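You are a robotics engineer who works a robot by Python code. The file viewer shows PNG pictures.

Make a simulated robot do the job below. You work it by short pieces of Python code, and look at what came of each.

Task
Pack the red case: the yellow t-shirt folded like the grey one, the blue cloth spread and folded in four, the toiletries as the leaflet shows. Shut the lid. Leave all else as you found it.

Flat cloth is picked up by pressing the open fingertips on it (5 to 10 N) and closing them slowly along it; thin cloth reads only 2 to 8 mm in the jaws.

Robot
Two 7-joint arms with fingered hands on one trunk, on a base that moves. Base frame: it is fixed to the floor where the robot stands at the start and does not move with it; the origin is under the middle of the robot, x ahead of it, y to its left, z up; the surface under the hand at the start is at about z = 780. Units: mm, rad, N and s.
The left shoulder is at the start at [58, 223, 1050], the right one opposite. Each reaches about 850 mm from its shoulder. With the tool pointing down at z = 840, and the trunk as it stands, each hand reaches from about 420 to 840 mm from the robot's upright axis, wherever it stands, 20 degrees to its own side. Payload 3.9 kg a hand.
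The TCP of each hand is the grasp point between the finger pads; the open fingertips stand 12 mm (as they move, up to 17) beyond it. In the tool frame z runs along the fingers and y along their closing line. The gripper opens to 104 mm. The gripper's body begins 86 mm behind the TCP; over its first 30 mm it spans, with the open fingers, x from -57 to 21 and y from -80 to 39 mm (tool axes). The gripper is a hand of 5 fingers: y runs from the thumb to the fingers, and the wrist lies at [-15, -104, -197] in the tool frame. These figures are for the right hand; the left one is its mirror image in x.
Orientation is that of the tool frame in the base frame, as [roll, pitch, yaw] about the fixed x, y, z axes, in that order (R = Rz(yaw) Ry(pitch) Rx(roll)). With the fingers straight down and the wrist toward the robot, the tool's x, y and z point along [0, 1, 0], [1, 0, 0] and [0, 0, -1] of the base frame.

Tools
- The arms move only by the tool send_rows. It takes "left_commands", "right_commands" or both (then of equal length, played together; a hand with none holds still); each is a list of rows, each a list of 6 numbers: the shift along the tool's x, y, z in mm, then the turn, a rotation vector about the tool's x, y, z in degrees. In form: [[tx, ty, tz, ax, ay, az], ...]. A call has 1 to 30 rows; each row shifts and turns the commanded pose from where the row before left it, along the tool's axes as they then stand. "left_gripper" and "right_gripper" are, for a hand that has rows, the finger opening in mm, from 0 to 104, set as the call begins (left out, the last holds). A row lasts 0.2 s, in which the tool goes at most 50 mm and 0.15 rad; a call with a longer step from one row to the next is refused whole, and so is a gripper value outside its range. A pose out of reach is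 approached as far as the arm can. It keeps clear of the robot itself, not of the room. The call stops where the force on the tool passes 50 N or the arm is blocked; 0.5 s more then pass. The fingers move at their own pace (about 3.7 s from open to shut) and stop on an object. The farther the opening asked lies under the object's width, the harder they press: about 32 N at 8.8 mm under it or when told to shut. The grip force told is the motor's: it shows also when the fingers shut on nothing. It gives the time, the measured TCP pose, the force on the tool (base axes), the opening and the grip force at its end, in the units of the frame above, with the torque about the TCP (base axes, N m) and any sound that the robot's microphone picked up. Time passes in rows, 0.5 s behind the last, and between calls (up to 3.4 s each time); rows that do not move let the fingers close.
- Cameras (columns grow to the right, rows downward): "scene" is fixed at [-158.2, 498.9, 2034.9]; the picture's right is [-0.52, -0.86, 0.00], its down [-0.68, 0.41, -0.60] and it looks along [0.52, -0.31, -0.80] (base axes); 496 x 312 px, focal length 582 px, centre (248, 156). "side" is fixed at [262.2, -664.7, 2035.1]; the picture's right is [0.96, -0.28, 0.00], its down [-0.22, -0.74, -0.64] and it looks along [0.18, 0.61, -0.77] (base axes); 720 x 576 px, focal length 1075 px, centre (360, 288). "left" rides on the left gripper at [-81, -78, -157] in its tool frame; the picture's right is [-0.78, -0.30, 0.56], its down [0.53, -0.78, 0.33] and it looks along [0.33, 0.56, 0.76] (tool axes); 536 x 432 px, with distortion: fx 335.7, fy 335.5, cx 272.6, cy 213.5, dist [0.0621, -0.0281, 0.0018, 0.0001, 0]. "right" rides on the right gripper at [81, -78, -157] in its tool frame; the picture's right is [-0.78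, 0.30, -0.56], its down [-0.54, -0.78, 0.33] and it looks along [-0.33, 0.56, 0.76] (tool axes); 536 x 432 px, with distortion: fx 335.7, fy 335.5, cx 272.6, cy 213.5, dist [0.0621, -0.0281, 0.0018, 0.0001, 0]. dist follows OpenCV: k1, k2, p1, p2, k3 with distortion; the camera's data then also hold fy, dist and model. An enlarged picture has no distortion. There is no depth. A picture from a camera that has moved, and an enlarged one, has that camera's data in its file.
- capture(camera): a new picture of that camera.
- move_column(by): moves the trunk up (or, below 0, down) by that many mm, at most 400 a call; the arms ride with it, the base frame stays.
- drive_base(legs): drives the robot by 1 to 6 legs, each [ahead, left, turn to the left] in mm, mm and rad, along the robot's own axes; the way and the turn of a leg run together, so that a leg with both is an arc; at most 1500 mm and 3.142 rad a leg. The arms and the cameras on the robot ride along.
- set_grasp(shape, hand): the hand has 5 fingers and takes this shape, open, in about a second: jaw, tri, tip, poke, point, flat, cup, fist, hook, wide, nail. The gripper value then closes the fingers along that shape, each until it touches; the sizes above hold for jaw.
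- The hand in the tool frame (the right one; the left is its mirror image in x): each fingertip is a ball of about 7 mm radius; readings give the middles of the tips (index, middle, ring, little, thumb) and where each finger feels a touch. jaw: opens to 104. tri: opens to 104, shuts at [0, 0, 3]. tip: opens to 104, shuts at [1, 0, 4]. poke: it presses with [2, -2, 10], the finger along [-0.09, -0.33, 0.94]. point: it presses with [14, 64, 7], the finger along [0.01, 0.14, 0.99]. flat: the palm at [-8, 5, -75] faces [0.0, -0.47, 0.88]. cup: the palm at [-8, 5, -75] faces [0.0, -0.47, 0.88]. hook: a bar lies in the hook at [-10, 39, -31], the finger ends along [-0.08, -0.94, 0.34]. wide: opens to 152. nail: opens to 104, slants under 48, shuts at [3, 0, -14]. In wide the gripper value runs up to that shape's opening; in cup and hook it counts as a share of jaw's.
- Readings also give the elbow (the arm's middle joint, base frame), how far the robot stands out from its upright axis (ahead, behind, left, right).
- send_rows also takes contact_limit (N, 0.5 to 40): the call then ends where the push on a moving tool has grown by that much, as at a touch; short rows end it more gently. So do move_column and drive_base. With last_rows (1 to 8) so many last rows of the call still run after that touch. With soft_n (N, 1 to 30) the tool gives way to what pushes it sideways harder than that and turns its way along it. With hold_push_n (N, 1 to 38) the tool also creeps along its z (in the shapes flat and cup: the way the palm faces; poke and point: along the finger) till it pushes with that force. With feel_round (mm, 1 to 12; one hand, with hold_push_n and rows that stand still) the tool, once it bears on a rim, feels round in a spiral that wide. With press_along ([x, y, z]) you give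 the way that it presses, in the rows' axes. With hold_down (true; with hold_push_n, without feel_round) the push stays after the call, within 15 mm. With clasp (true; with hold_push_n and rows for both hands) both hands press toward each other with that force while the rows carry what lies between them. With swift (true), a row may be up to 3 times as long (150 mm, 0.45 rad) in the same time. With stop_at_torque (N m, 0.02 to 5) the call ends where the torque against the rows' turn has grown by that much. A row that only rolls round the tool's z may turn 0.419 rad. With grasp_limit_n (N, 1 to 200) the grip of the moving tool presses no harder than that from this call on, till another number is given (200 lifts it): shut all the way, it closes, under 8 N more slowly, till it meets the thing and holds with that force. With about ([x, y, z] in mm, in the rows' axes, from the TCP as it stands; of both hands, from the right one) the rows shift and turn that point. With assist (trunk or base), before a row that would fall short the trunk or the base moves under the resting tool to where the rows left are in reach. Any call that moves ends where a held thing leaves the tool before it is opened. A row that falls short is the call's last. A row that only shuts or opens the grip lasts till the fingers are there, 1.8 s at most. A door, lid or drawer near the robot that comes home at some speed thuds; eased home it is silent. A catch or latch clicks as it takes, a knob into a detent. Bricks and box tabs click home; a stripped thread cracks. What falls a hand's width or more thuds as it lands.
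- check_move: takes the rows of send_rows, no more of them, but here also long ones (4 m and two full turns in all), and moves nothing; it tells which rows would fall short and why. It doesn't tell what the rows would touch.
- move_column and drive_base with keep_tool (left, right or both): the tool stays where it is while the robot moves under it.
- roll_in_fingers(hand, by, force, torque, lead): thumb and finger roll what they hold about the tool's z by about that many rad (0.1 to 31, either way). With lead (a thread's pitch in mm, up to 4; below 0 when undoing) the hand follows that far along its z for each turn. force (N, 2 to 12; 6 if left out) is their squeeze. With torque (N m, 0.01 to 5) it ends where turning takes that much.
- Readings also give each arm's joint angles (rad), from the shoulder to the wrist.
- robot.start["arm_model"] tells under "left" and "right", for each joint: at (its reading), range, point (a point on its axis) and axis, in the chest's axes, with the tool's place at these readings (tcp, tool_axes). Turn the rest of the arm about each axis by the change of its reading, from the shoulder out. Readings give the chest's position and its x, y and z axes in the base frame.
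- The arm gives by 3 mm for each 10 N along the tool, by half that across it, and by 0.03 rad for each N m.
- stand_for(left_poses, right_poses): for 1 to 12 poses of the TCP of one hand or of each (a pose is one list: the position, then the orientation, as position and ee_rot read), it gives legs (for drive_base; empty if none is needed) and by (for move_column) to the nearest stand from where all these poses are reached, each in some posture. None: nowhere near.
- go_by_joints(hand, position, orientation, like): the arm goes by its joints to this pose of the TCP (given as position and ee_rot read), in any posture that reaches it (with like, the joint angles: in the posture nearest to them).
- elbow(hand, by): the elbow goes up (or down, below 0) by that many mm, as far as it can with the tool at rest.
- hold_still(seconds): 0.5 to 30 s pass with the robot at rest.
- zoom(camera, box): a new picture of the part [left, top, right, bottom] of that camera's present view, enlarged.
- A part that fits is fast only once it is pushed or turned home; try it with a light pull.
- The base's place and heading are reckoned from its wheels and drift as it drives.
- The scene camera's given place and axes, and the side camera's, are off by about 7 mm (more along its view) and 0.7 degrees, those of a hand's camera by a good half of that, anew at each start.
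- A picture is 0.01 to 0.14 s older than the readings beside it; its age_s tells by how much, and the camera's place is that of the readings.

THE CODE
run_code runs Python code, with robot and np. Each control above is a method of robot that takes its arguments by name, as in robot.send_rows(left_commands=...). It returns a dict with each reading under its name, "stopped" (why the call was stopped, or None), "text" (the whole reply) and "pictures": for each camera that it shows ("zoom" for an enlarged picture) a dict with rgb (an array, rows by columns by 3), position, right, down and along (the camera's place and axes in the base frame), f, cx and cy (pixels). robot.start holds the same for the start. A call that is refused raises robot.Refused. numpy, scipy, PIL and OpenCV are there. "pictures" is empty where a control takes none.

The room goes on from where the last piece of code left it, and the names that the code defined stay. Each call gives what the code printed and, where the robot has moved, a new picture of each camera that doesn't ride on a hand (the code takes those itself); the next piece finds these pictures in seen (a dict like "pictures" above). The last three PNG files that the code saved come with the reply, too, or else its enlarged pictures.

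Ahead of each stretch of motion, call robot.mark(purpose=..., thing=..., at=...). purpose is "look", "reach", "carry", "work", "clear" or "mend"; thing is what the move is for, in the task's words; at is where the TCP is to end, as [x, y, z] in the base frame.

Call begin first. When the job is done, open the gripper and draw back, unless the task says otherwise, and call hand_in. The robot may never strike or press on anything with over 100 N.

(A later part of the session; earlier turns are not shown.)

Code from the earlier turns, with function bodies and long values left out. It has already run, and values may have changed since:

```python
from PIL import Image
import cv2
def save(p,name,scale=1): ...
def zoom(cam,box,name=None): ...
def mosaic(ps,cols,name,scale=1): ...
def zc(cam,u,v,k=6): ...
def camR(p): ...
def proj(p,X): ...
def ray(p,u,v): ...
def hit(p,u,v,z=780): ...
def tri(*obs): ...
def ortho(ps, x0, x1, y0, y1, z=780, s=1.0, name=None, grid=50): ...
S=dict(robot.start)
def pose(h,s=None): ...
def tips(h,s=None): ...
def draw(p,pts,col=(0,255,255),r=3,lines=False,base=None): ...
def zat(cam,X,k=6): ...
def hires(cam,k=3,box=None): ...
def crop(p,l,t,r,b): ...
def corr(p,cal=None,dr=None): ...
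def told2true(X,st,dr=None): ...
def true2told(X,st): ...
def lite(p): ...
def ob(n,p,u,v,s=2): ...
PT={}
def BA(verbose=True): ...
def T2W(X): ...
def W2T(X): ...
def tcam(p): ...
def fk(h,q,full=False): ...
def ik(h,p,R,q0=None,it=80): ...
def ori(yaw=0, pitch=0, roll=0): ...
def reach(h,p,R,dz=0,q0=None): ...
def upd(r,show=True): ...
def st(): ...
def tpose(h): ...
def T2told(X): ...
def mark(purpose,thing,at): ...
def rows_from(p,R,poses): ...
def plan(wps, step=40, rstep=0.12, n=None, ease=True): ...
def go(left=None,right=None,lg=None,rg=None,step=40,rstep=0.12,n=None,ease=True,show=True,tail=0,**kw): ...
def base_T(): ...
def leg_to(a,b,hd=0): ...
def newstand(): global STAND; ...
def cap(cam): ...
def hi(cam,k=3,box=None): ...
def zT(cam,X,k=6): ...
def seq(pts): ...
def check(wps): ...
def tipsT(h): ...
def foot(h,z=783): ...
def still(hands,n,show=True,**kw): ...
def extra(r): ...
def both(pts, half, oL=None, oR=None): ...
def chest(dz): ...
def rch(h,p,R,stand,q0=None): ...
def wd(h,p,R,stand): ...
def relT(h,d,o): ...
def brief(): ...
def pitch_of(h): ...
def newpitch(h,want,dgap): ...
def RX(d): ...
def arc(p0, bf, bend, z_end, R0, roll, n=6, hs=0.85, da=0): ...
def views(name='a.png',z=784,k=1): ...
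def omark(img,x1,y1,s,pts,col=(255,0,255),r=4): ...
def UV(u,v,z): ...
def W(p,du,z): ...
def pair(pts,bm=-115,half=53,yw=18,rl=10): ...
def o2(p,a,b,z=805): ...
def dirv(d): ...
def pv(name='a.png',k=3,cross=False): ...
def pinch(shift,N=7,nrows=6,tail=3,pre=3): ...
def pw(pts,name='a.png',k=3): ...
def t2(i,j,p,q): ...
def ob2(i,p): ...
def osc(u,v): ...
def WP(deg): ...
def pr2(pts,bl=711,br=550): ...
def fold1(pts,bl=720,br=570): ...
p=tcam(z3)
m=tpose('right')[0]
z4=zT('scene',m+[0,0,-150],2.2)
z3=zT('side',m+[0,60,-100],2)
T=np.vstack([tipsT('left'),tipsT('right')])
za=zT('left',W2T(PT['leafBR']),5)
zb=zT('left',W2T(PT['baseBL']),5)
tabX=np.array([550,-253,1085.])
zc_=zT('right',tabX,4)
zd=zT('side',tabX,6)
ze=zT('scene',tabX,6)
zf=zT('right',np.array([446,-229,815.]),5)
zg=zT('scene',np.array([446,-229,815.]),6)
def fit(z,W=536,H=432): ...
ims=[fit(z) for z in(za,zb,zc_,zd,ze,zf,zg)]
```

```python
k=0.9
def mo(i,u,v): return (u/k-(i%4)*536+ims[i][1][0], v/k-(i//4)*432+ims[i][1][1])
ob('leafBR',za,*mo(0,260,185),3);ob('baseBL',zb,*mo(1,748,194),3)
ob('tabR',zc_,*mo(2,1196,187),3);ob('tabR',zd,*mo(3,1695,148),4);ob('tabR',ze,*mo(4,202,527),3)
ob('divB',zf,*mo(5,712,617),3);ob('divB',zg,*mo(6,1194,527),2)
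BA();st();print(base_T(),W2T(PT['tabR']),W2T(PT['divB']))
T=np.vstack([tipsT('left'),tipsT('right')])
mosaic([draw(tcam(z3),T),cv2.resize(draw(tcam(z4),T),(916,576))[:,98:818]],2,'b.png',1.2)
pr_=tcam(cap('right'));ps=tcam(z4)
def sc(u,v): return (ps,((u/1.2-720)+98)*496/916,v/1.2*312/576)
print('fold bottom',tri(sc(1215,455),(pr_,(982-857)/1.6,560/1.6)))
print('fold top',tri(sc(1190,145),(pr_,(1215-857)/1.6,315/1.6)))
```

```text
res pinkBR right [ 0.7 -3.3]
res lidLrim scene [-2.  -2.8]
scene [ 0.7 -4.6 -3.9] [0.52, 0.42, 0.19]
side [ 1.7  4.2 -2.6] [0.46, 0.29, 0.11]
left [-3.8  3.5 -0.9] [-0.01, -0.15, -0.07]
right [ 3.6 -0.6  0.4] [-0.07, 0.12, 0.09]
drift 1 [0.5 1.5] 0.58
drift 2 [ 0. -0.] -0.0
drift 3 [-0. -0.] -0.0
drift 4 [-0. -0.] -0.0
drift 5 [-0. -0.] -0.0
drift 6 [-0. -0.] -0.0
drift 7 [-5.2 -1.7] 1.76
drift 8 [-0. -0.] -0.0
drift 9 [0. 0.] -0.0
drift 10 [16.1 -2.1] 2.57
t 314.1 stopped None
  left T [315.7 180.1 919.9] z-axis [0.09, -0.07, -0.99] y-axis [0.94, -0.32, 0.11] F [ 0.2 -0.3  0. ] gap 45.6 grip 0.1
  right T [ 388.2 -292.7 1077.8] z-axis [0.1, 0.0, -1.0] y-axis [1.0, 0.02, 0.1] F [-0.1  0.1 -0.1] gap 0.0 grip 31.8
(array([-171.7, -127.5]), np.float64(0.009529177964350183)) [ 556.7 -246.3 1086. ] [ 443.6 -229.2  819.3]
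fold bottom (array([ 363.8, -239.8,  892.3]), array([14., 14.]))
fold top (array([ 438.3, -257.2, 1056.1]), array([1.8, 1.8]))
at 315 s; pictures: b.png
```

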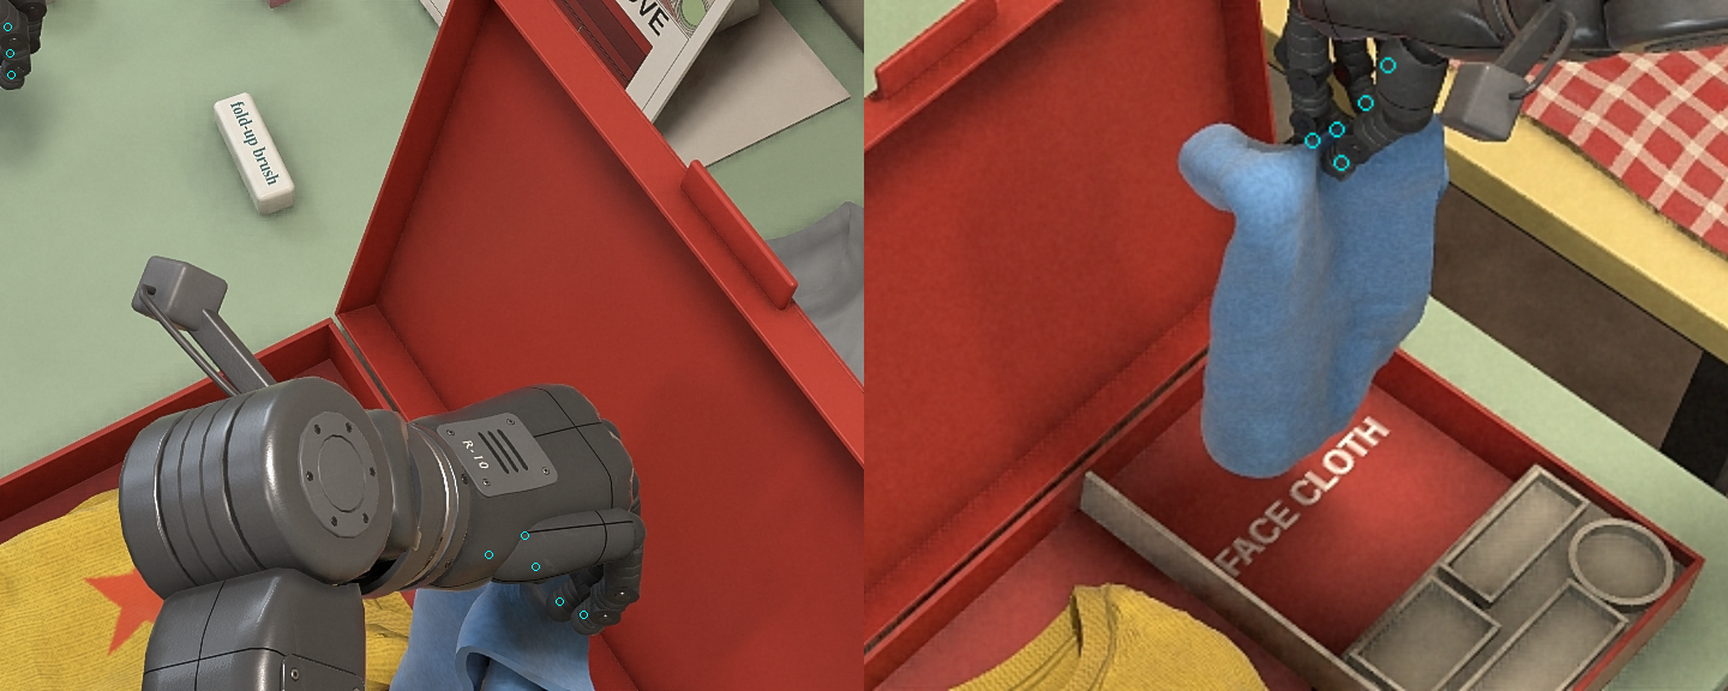

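```python
w=seq([((425,-313,1045),(0,6,0)),((441,-316,1008),(0,6,0)),((428,-316,985),(0,6,0)),((365,-316,922),(0,6,0)),((303,-316,864),(0,6,0))])
r=check({'right':w+seq([((345,-316,850),(0,20,0)),((392,-316,825),(0,32,0))])})
if 'every row' in r['text']:
    mark('work','blue cloth: second fold, in its compartment',(303,-316,864))
    go(right=w,step=14)
    z4=zT('scene',np.array([365,-320,810]),4);PR=tcam(cap('right'))
    mosaic([cv2.resize(z4['rgb'],(992,624)),cv2.resize(PR['rgb'],(774,624))],2,'a.png',1) if 0 else Image.fromarray(np.hstack([cv2.resize(z4['rgb'],(992,624)),cv2.resize(PR['rgb'],(774,624))])).save('a.png')
    Image.fromarray(np.hstack([ortho(tcam(z4),260,470,-430,-210,z=788,s=3.5,grid=20),ortho(PR,260,470,-430,-210,z=788,s=3.5,grid=20)])).save('b.png')
```

```text
right hand would fall short: row 7 (row 7: joint 5 at its end (1 is at the shoulder); short by 48.0 mm and 0.192 rad; another posture of the arm reaches the last pose; with assist the robot looks for a place from which the rows are in reach)
at 315 s; pictures: scene, side
```

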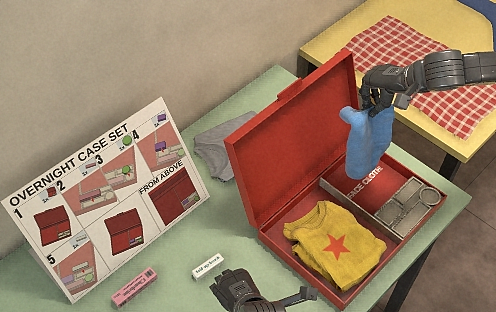

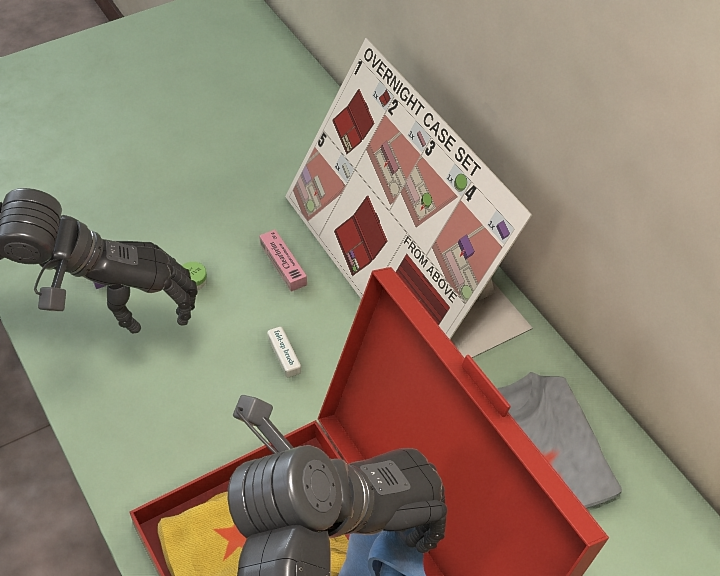

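```python
def cv_(name='a.png',z=788):
    global z4,PR
    z4=zT('scene',np.array([365,-320,810]),4);PR=tcam(cap('right'))
    Image.fromarray(np.hstack([cv2.resize(z4['rgb'],(992,624),interpolation=cv2.INTER_CUBIC),cv2.resize(PR['rgb'],(774,624),interpolation=cv2.INTER_CUBIC)])).save(name)
    Image.fromarray(np.hstack([ortho(tcam(z4),260,470,-430,-210,z=z,s=3.5,grid=20),ortho(PR,260,470,-430,-210,z=z,s=3.5,grid=20)])).save('b.png')
mark('work','blue cloth: second fold, in its compartment',(303,-316,864))
go(right=w,step=14)
cv_()
```

```text
t 319.9 stopped None
  left T [315.7 180.1 919.9] z-axis [0.09, -0.07, -0.99] y-axis [0.94, -0.32, 0.11] F [ 0.4 -0.3  0. ] gap 45.6 grip 0.0
  right T [ 303.1 -316.   863.6] z-axis [0.11, 0.0, -0.99] y-axis [0.99, 0.0, 0.11] F [-0.2  0.2  0.2] gap 0.0 grip 31.4
  rows 24 err {'right': [0.1, -0.0, -0.4]}
at 320 s; pictures: scene, side, a.png, b.png
```

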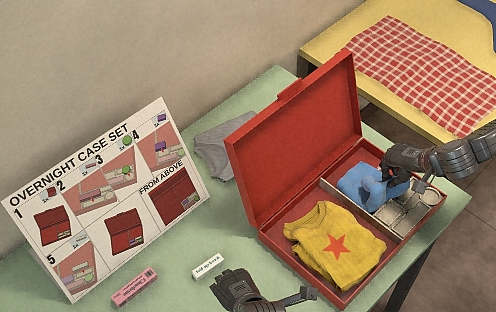

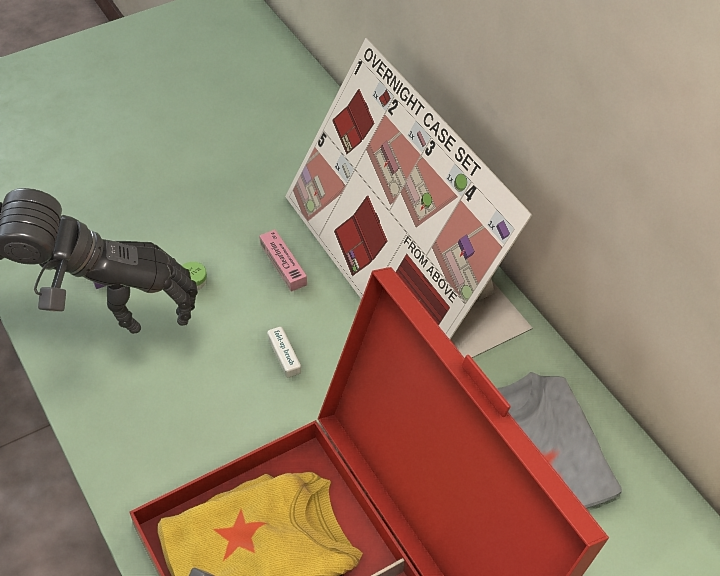

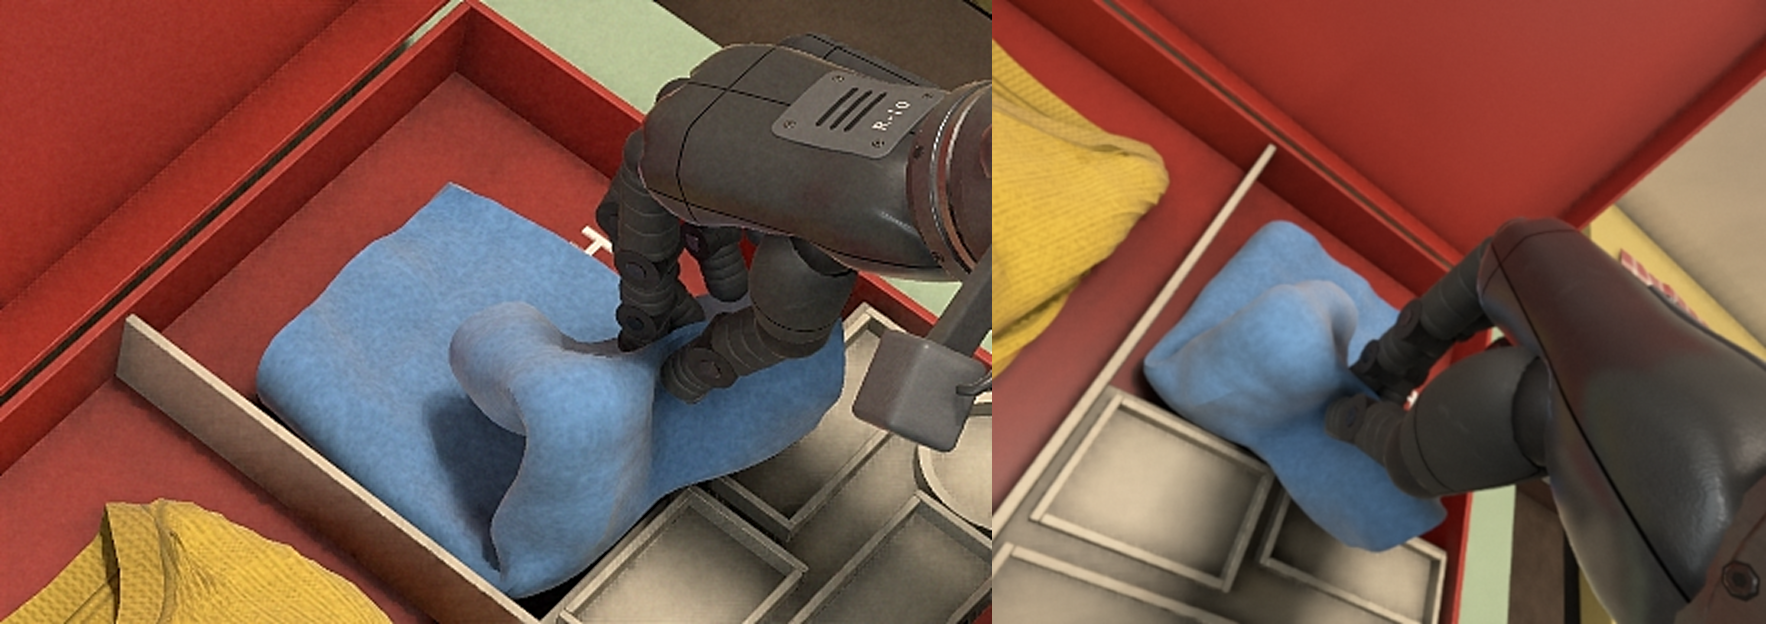

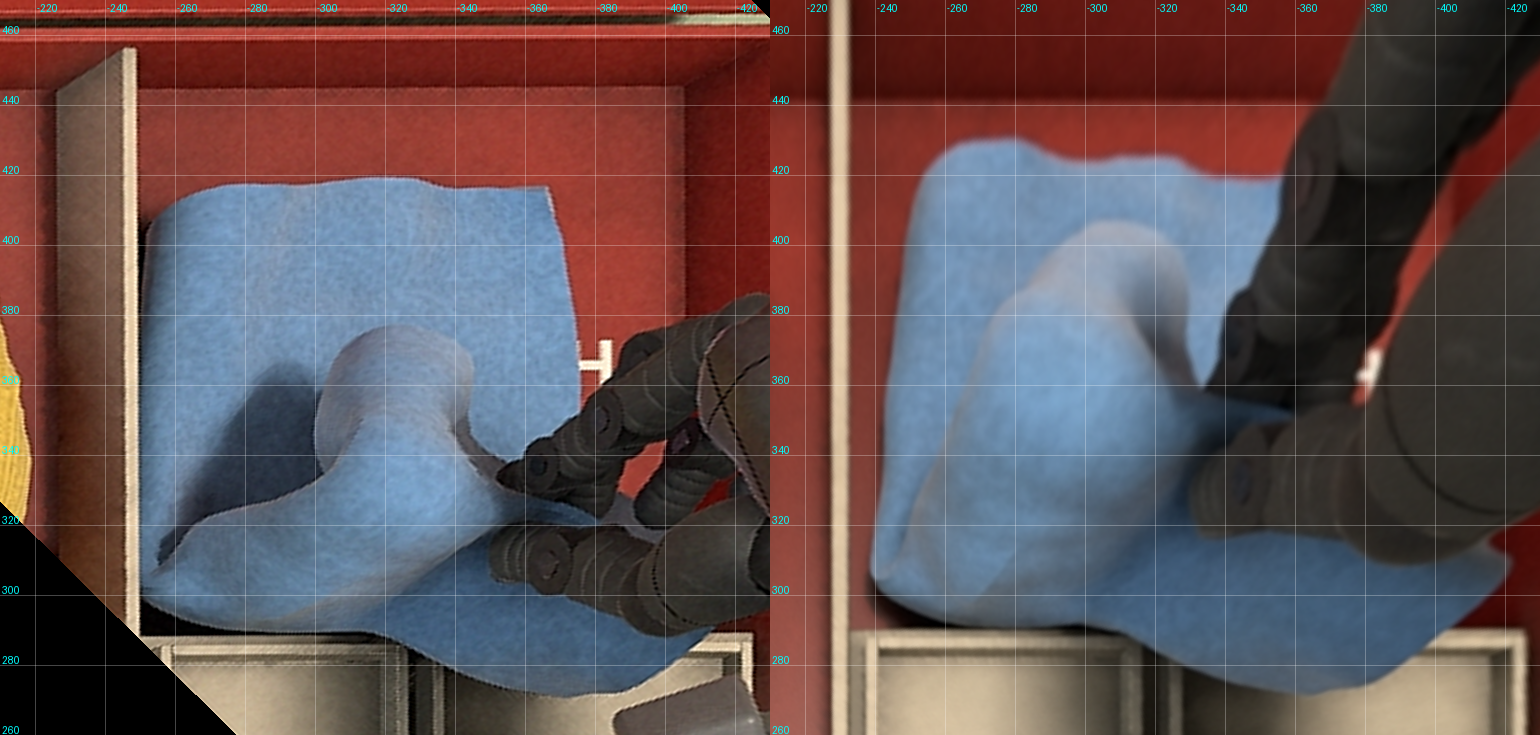

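```python
print(S['right_joint angles'])
for pt,rl,yw in((25,-10,0),(20,-10,0),(25,0,0),(15,-10,0),(20,0,0),(25,8,0),(20,0,-8)):
    w=seq([((340,-328,874),(yw,pt*.7,rl*.7)),((384,-334,868),(yw,pt,rl)),((382,-318,846),(yw,pt,rl)),((373,-301,828),(yw,pt,rl*.5))])
    pl_=plan({'right':w},12,0.1,None,False)
    r=robot.check_move(right_commands=rows_from(*tpose('right'),pl_['right']));print(pt,rl,yw,r['text'].split('\n')[0][:140])
```

```text
[1.749, 0.986, -1.813, 2.251, -2.428, 1.246, -1.667]
25 -10 0 every row is in reach
20 -10 0 every row is in reach
25 0 0 right hand would fall short: row 8, 9, 10, 11, 12 (row 8: joint 5 at its end (1 is at the shoulder); short by 4.0 mm and 0.017 rad; another 
15 -10 0 every row is in reach
20 0 0 every row is in reach
25 8 0 right hand would fall short: row 9, 10, 11, 12 (row 9: joint 5 at its end (1 is at the shoulder); short by 5.0 mm and 0.0 rad; another postu
20 0 -8 every row is in reach
at 321 s; pictures: scene, side
```

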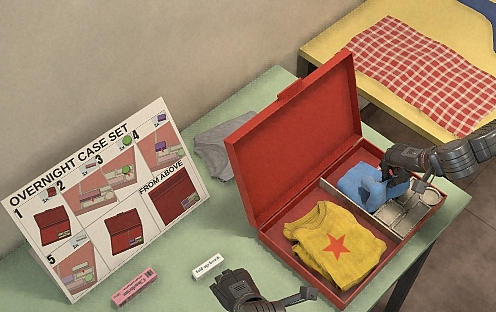

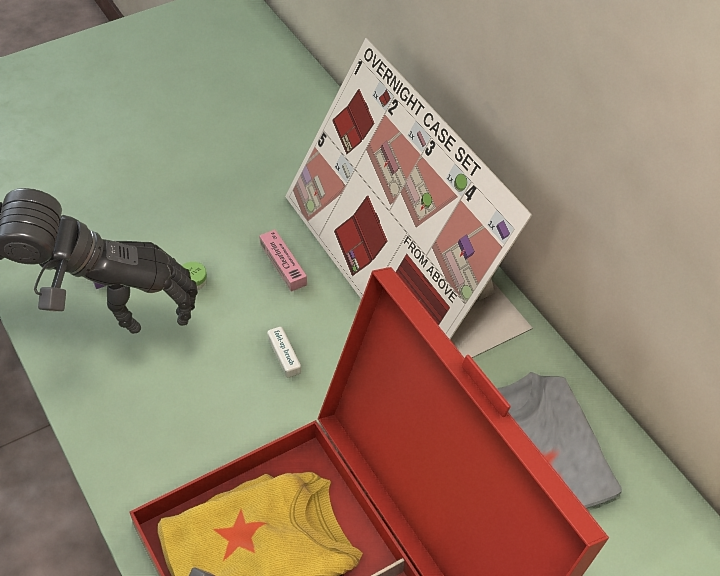

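```python
pt,rl=25,-10
w=seq([((340,-326,873),(0,pt*.7,rl*.7)),((383,-331,867),(0,pt,rl)),((382,-317,847),(0,pt,rl)),((374,-302,829),(0,pt,rl*.6))])
mark('work','blue cloth: second fold, in its compartment',(374,-302,829))
go(right=w,step=11,rstep=0.09)
cv_(z=797)
```

```text
t 324.3 stopped None
  left T [316.  180.5 919.3] z-axis [0.09, -0.07, -0.99] y-axis [0.94, -0.32, 0.11] F [ 0.4 -0.4 -0.1] gap 45.6 grip 0.1
  right T [ 374.  -301.4  829.4] z-axis [0.42, -0.11, -0.9] y-axis [0.91, -0.0, 0.42] F [ 0.  -0.4  0.8] gap 0.0 grip 31.8
  rows 15 err {'right': [-0.0, 0.6, 0.4]}
at 324 s; pictures: scene, side, a.png, b.png
```

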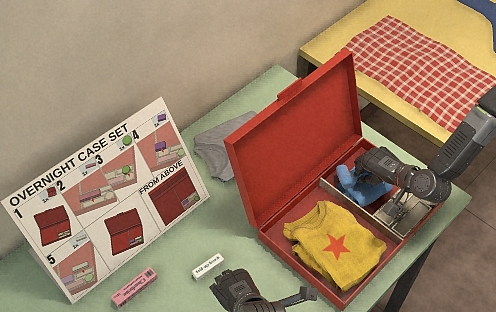

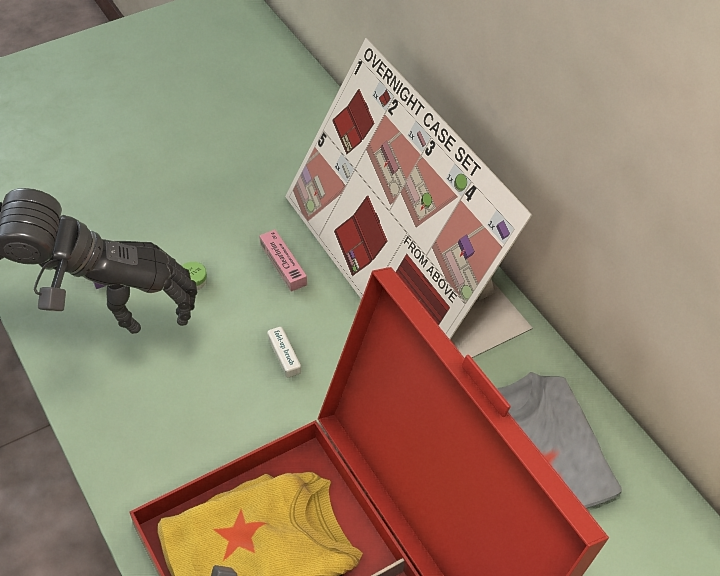

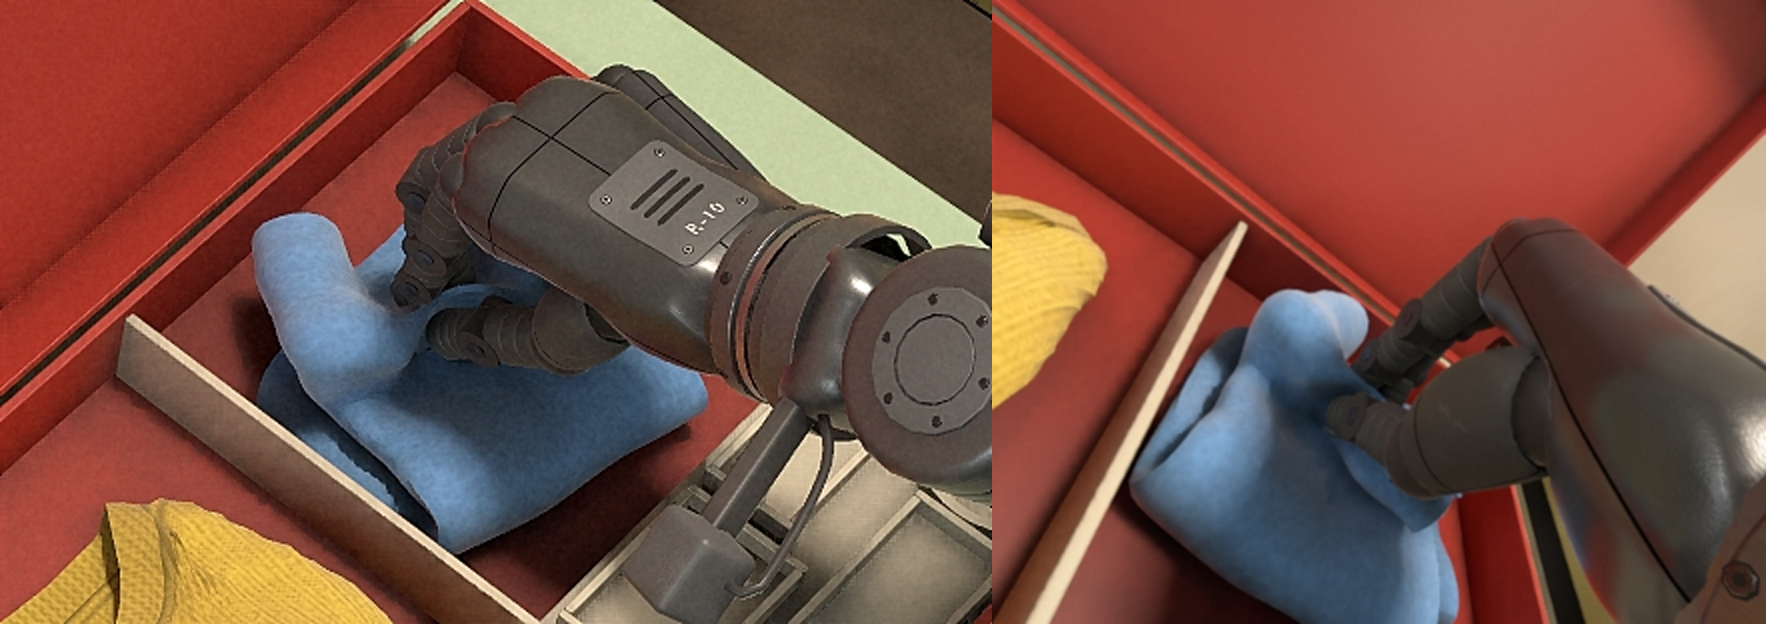

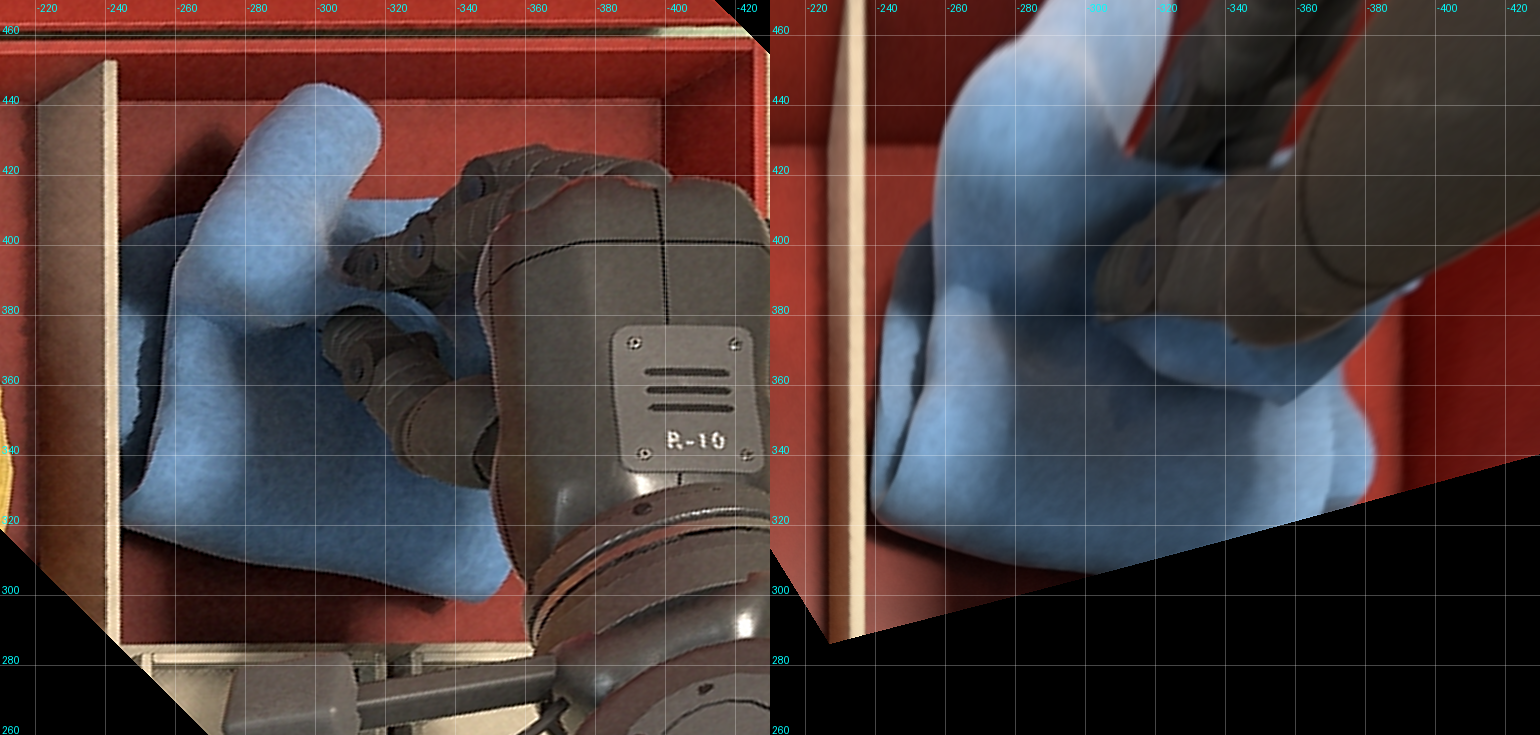

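```python
w=seq([((366,-301,836),(5,24,-6)),((353,-300,834),(13,22,-6))])
r=check({'right':w})
if 'every row' in r['text']:
    go(right=w,step=7,rstep=0.07)
    cv_(z=797)
```

```text
right hand would fall short: row 1, 2 (row 1: joint 3, 5 at its end (1 is at the shoulder); short by 9.0 mm and 0.087 rad; another posture of the arm reaches the last pose; with assist the robot looks for a place from which the rows are in reach)
at 324 s; pictures: scene, side
```

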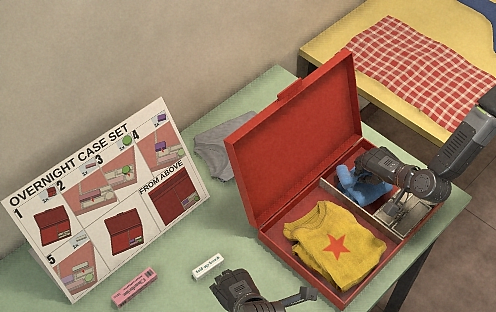

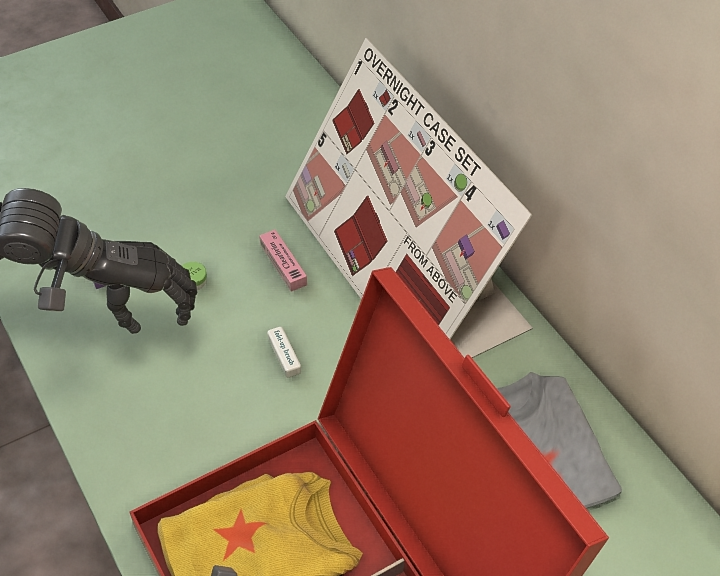

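```python
w=seq([((366,-301,836),(4,19,-6)),((353,-300,834),(12,13,-6))])
r=check({'right':w})
if 'every row' in r['text']:
    go(right=w,step=7,rstep=0.07)
    cv_(z=797)
```

```text
every row is in reach
t 325.9 stopped None
  left T [315.9 180.2 919.9] z-axis [0.09, -0.07, -0.99] y-axis [0.94, -0.32, 0.11] F [ 0.4 -0.5 -0.1] gap 45.6 grip 0.0
  right T [ 352.7 -301.2  833.9] z-axis [0.24, -0.06, -0.97] y-axis [0.95, 0.2, 0.23] F [ 0.  -0.3  0.5] gap 0.0 grip 32.4
  rows 7 err {'right': [-0.3, -1.2, -0.1]}
at 326 s; pictures: scene, side, a.png, b.png
```

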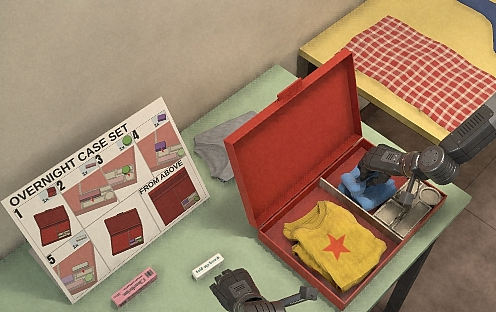

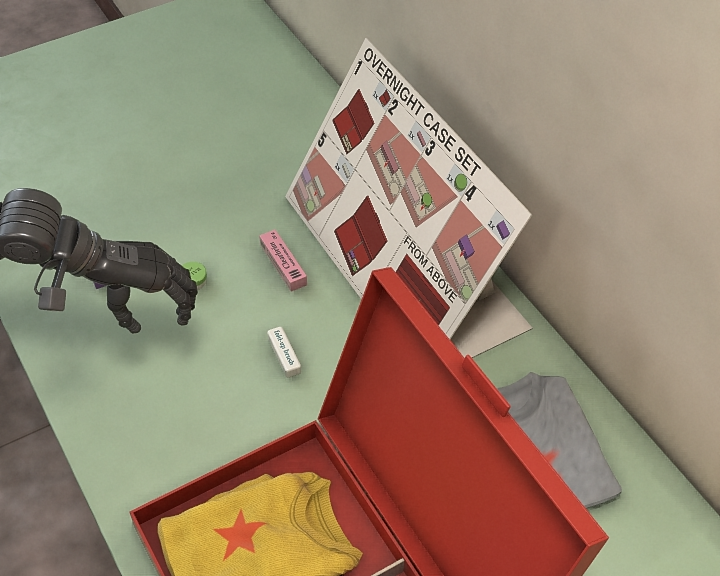

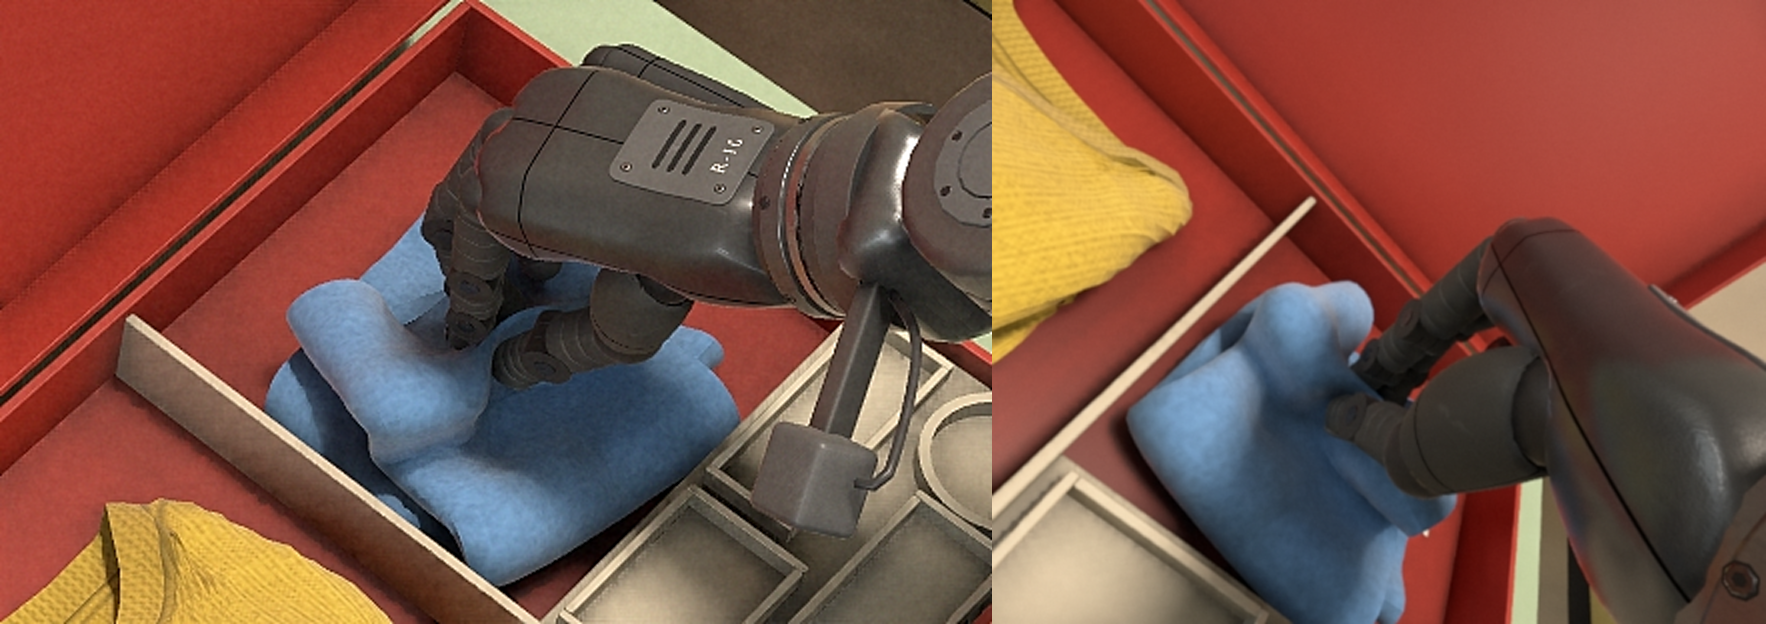

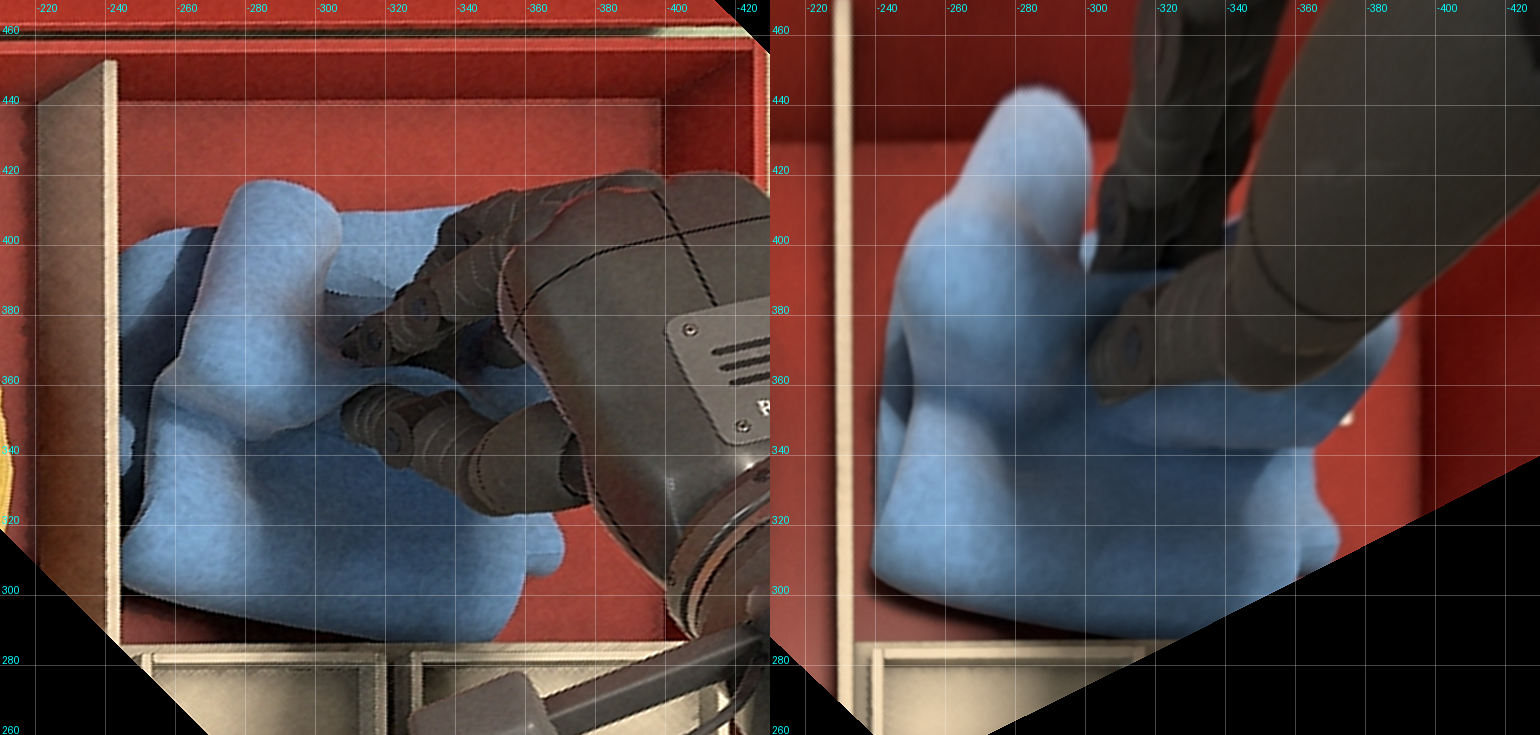

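```python
mark('clear','blue cloth',(335,-300,925))
go(right=seq([((356,-301,838),(12,13,-6))]),rg=40,n=5,ease=False,show=False)
go(right=seq([((354,-301,870),(8,10,-4)),((335,-300,925),(0,4,0))]),step=18)
cv_(z=805)
```

```text
t 329.5 stopped None
  left T [315.8 180.3 919.8] z-axis [0.09, -0.07, -0.99] y-axis [0.94, -0.32, 0.11] F [ 0.4 -0.2 -0.1] gap 45.6 grip 0.0
  right T [ 335.1 -299.9  925.6] z-axis [0.07, -0.0, -1.0] y-axis [1.0, -0.0, 0.07] F [-0.2  0.   0.2] gap 41.6 grip 0.0
  rows 8 err {'right': [0.1, 0.1, 0.6]}
at 329 s; pictures: scene, side, a.png, b.png
```

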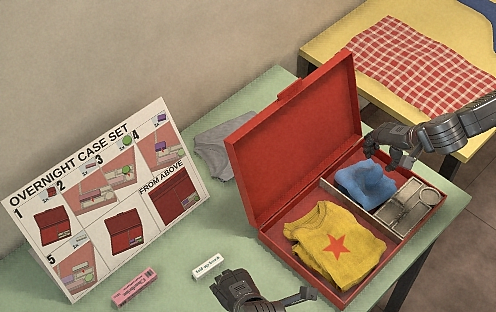

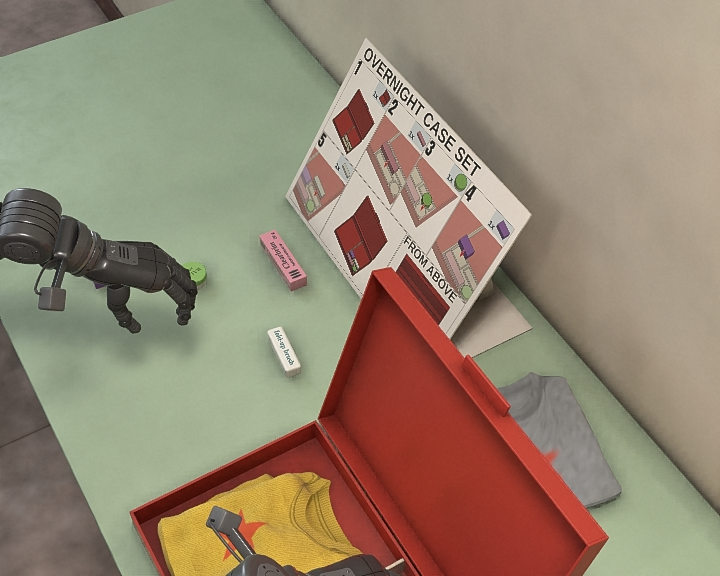

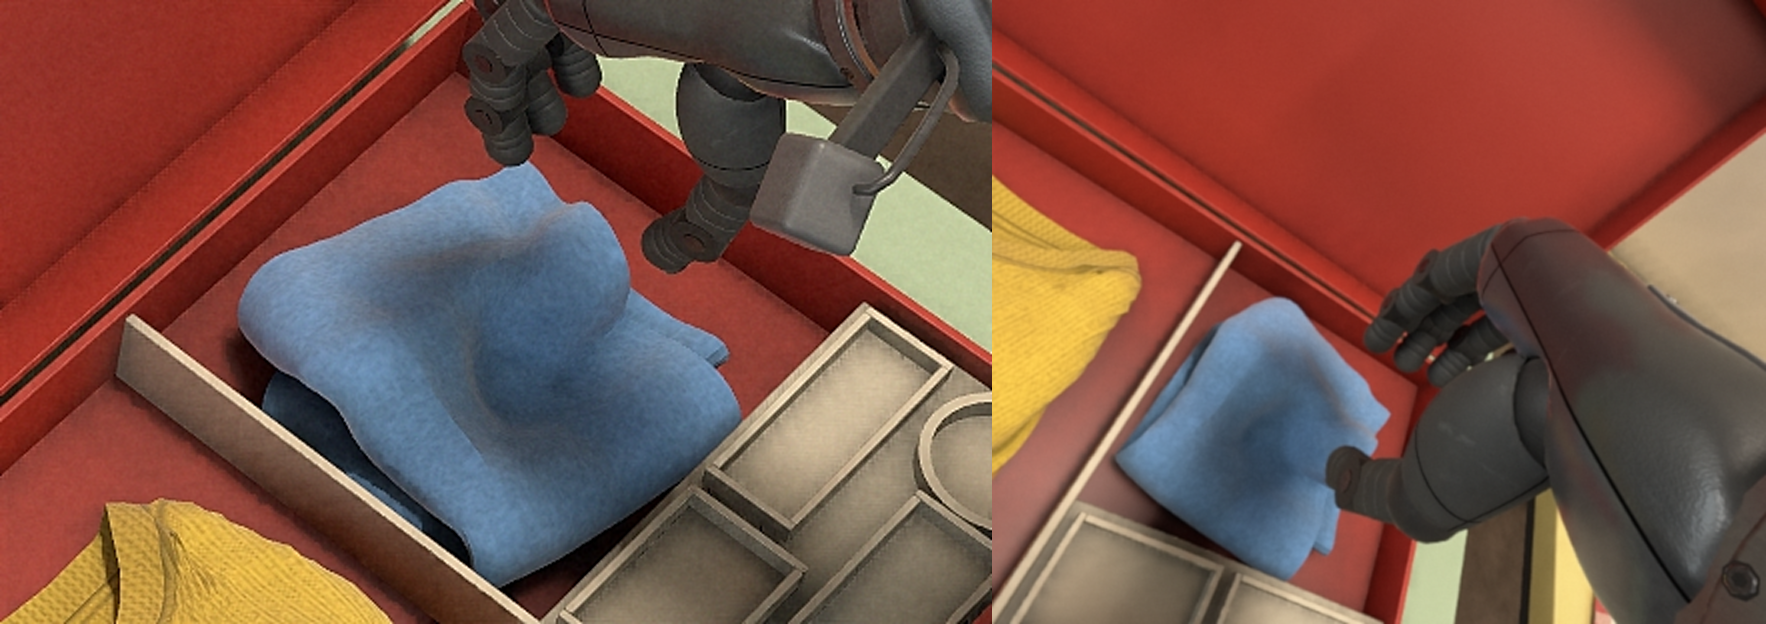

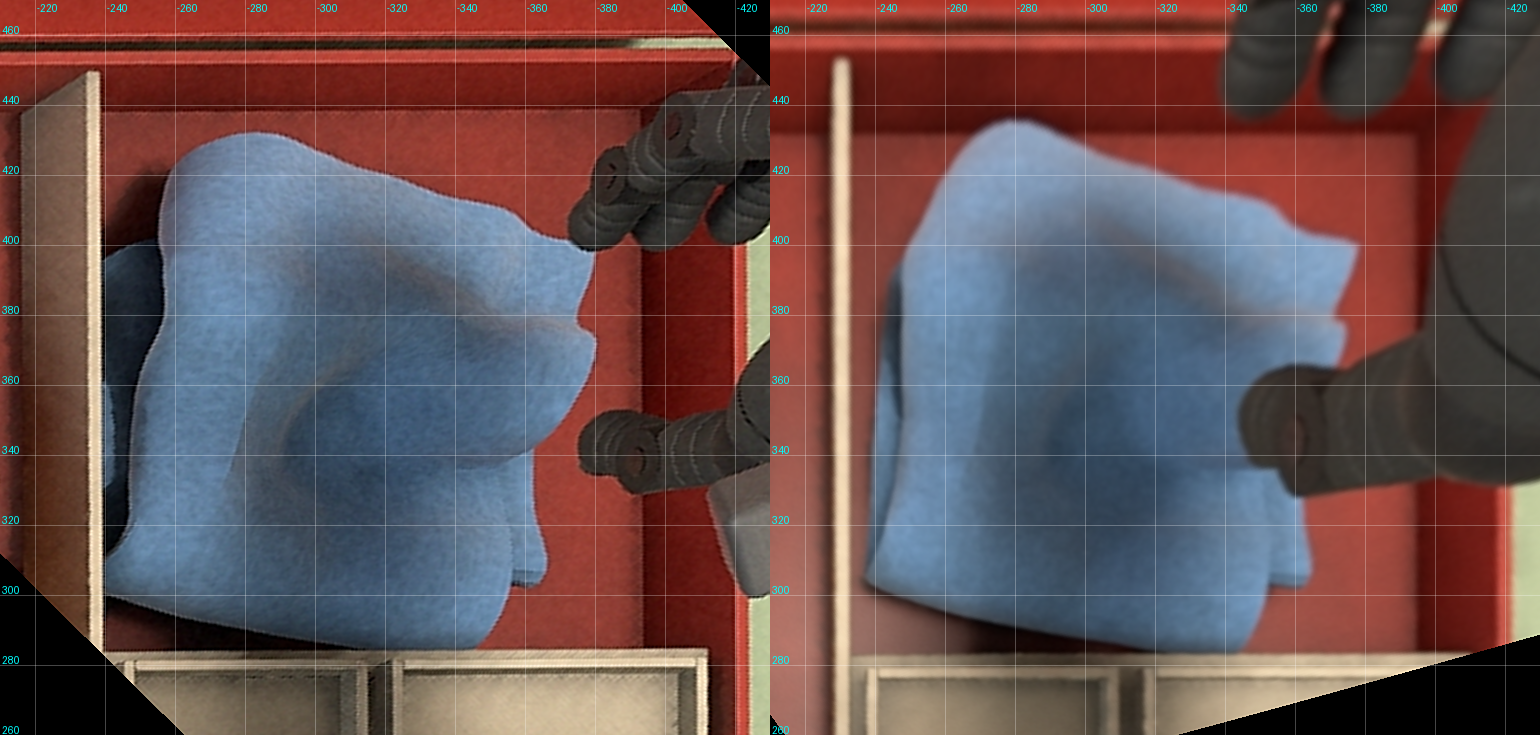

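```python
s4=tcam(z4)
def t3(s,r): return tri((s4,s[0]/2,s[1]/2),(PR,(r[0]-992)/1.444,r[1]/1.444))
print('corner C',t3((530,163),(1391,414)))
print('bump',t3((580,203),(1377,441)))
print('inner fold',t3((727,360),(1328,553)))
print('tube end',t3((275,257),(1278,298)))
za=zT('right',np.array([350,-345,810.]),3);zb=zT('scene',np.array([350,-345,810.]),6)
Image.fromarray(np.hstack([cv2.resize(zb['rgb'],(992,624),interpolation=cv2.INTER_CUBIC),cv2.resize(za['rgb'],(774,624),interpolation=cv2.INTER_CUBIC)])).save('a.png')
```

```text
corner C (array([ 392.3, -370.4,  818.2]), array([0.3, 0.3]))
bump (array([ 366.7, -361.2,  827.7]), array([0.5, 0.5]))
inner fold (array([ 305.1, -367.6,  796.1]), array([0.4, 0.4]))
tube end (array([ 417.1, -267.4,  833. ]), array([4.1, 4.1]))
at 329 s; pictures: a.png
```

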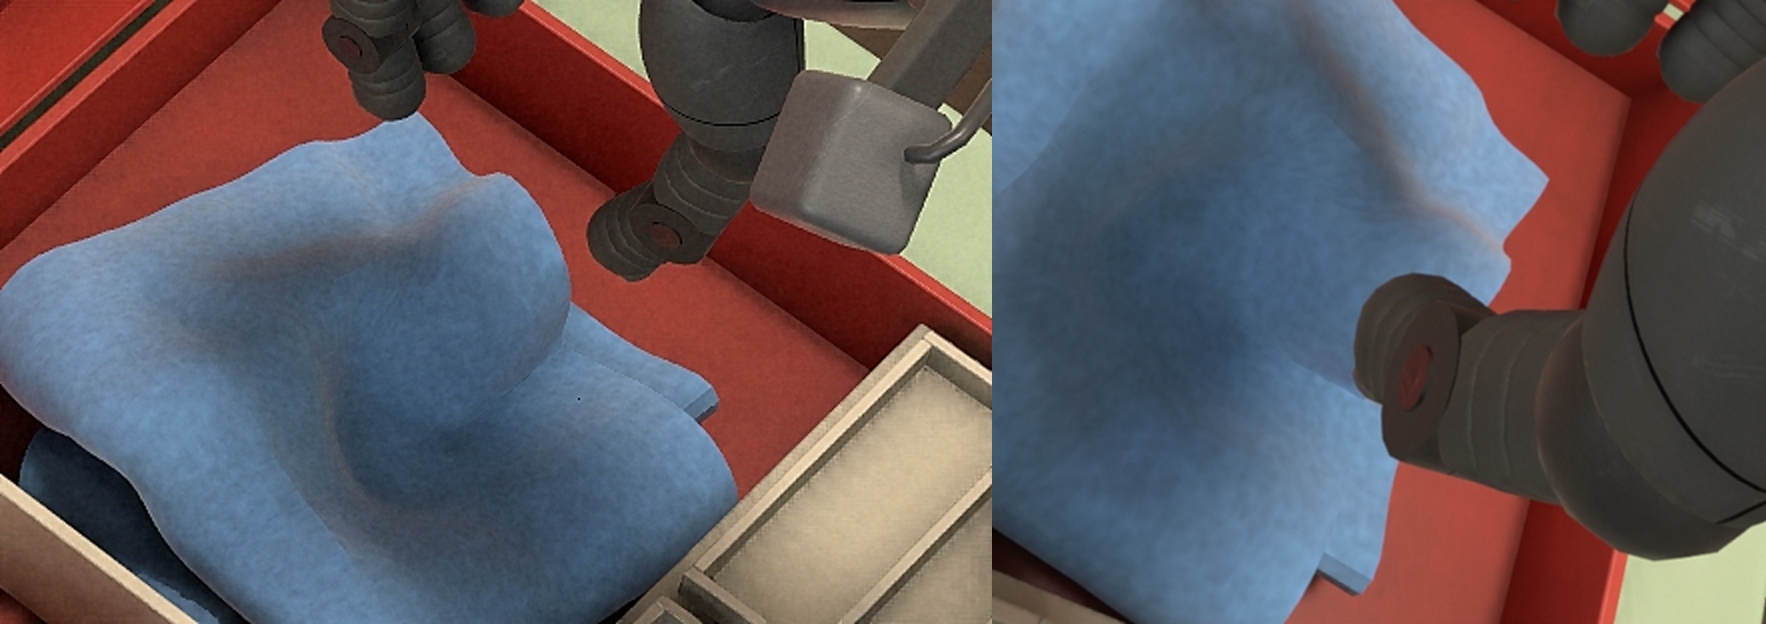

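```python
wr=seq([((355,-330,860),(0,3,0)),((359,-335,815),(0,3,0))])
wl=seq([((320,300,935),(-12,6,-2)),((325,385,940),(-5,6,-2))])
r=check({'left':wl,'right':wr})
if 'every row' in r['text']:
    mark('mend','blue cloth: bunched corner',(359,-335,815))
    go(left=wl,right=wr,rg=50,step=22)
    brief();cv_(z=805)
```

```text
every row is in reach
t 332.4 stopped None
  left T [325.  385.5 940.1] z-axis [0.11, -0.05, -0.99] y-axis [0.99, -0.08, 0.11] F [ 0.5 -0.5  0.2] gap 45.6 grip 0.0
  right T [ 359.2 -334.5  814.7] z-axis [0.06, 0.0, -1.0] y-axis [1.0, 0.0, 0.06] F [0.  0.2 1.4] gap 49.9 grip 0.0
  rows 12 err {'left': [0.0, 0.5, 0.1], 'right': [0.2, 0.5, -0.3]}
  left tq [0.04, 0.07, 0.03] tips [[355.6, 376.8, 939.8], [357.3, 393.3, 938.9], [359.4, 409.7, 941.9], [294.3, 387.3, 933.8]]
  right tq [-0.03, 0.01, 0.0] tips [[391.1, -329.0, 812.1], [391.8, -345.8, 812.6], [391.4, -362.9, 817.0], [325.8, -334.3, 810.0]]
at 332 s; pictures: scene, side, a.png, b.png
```

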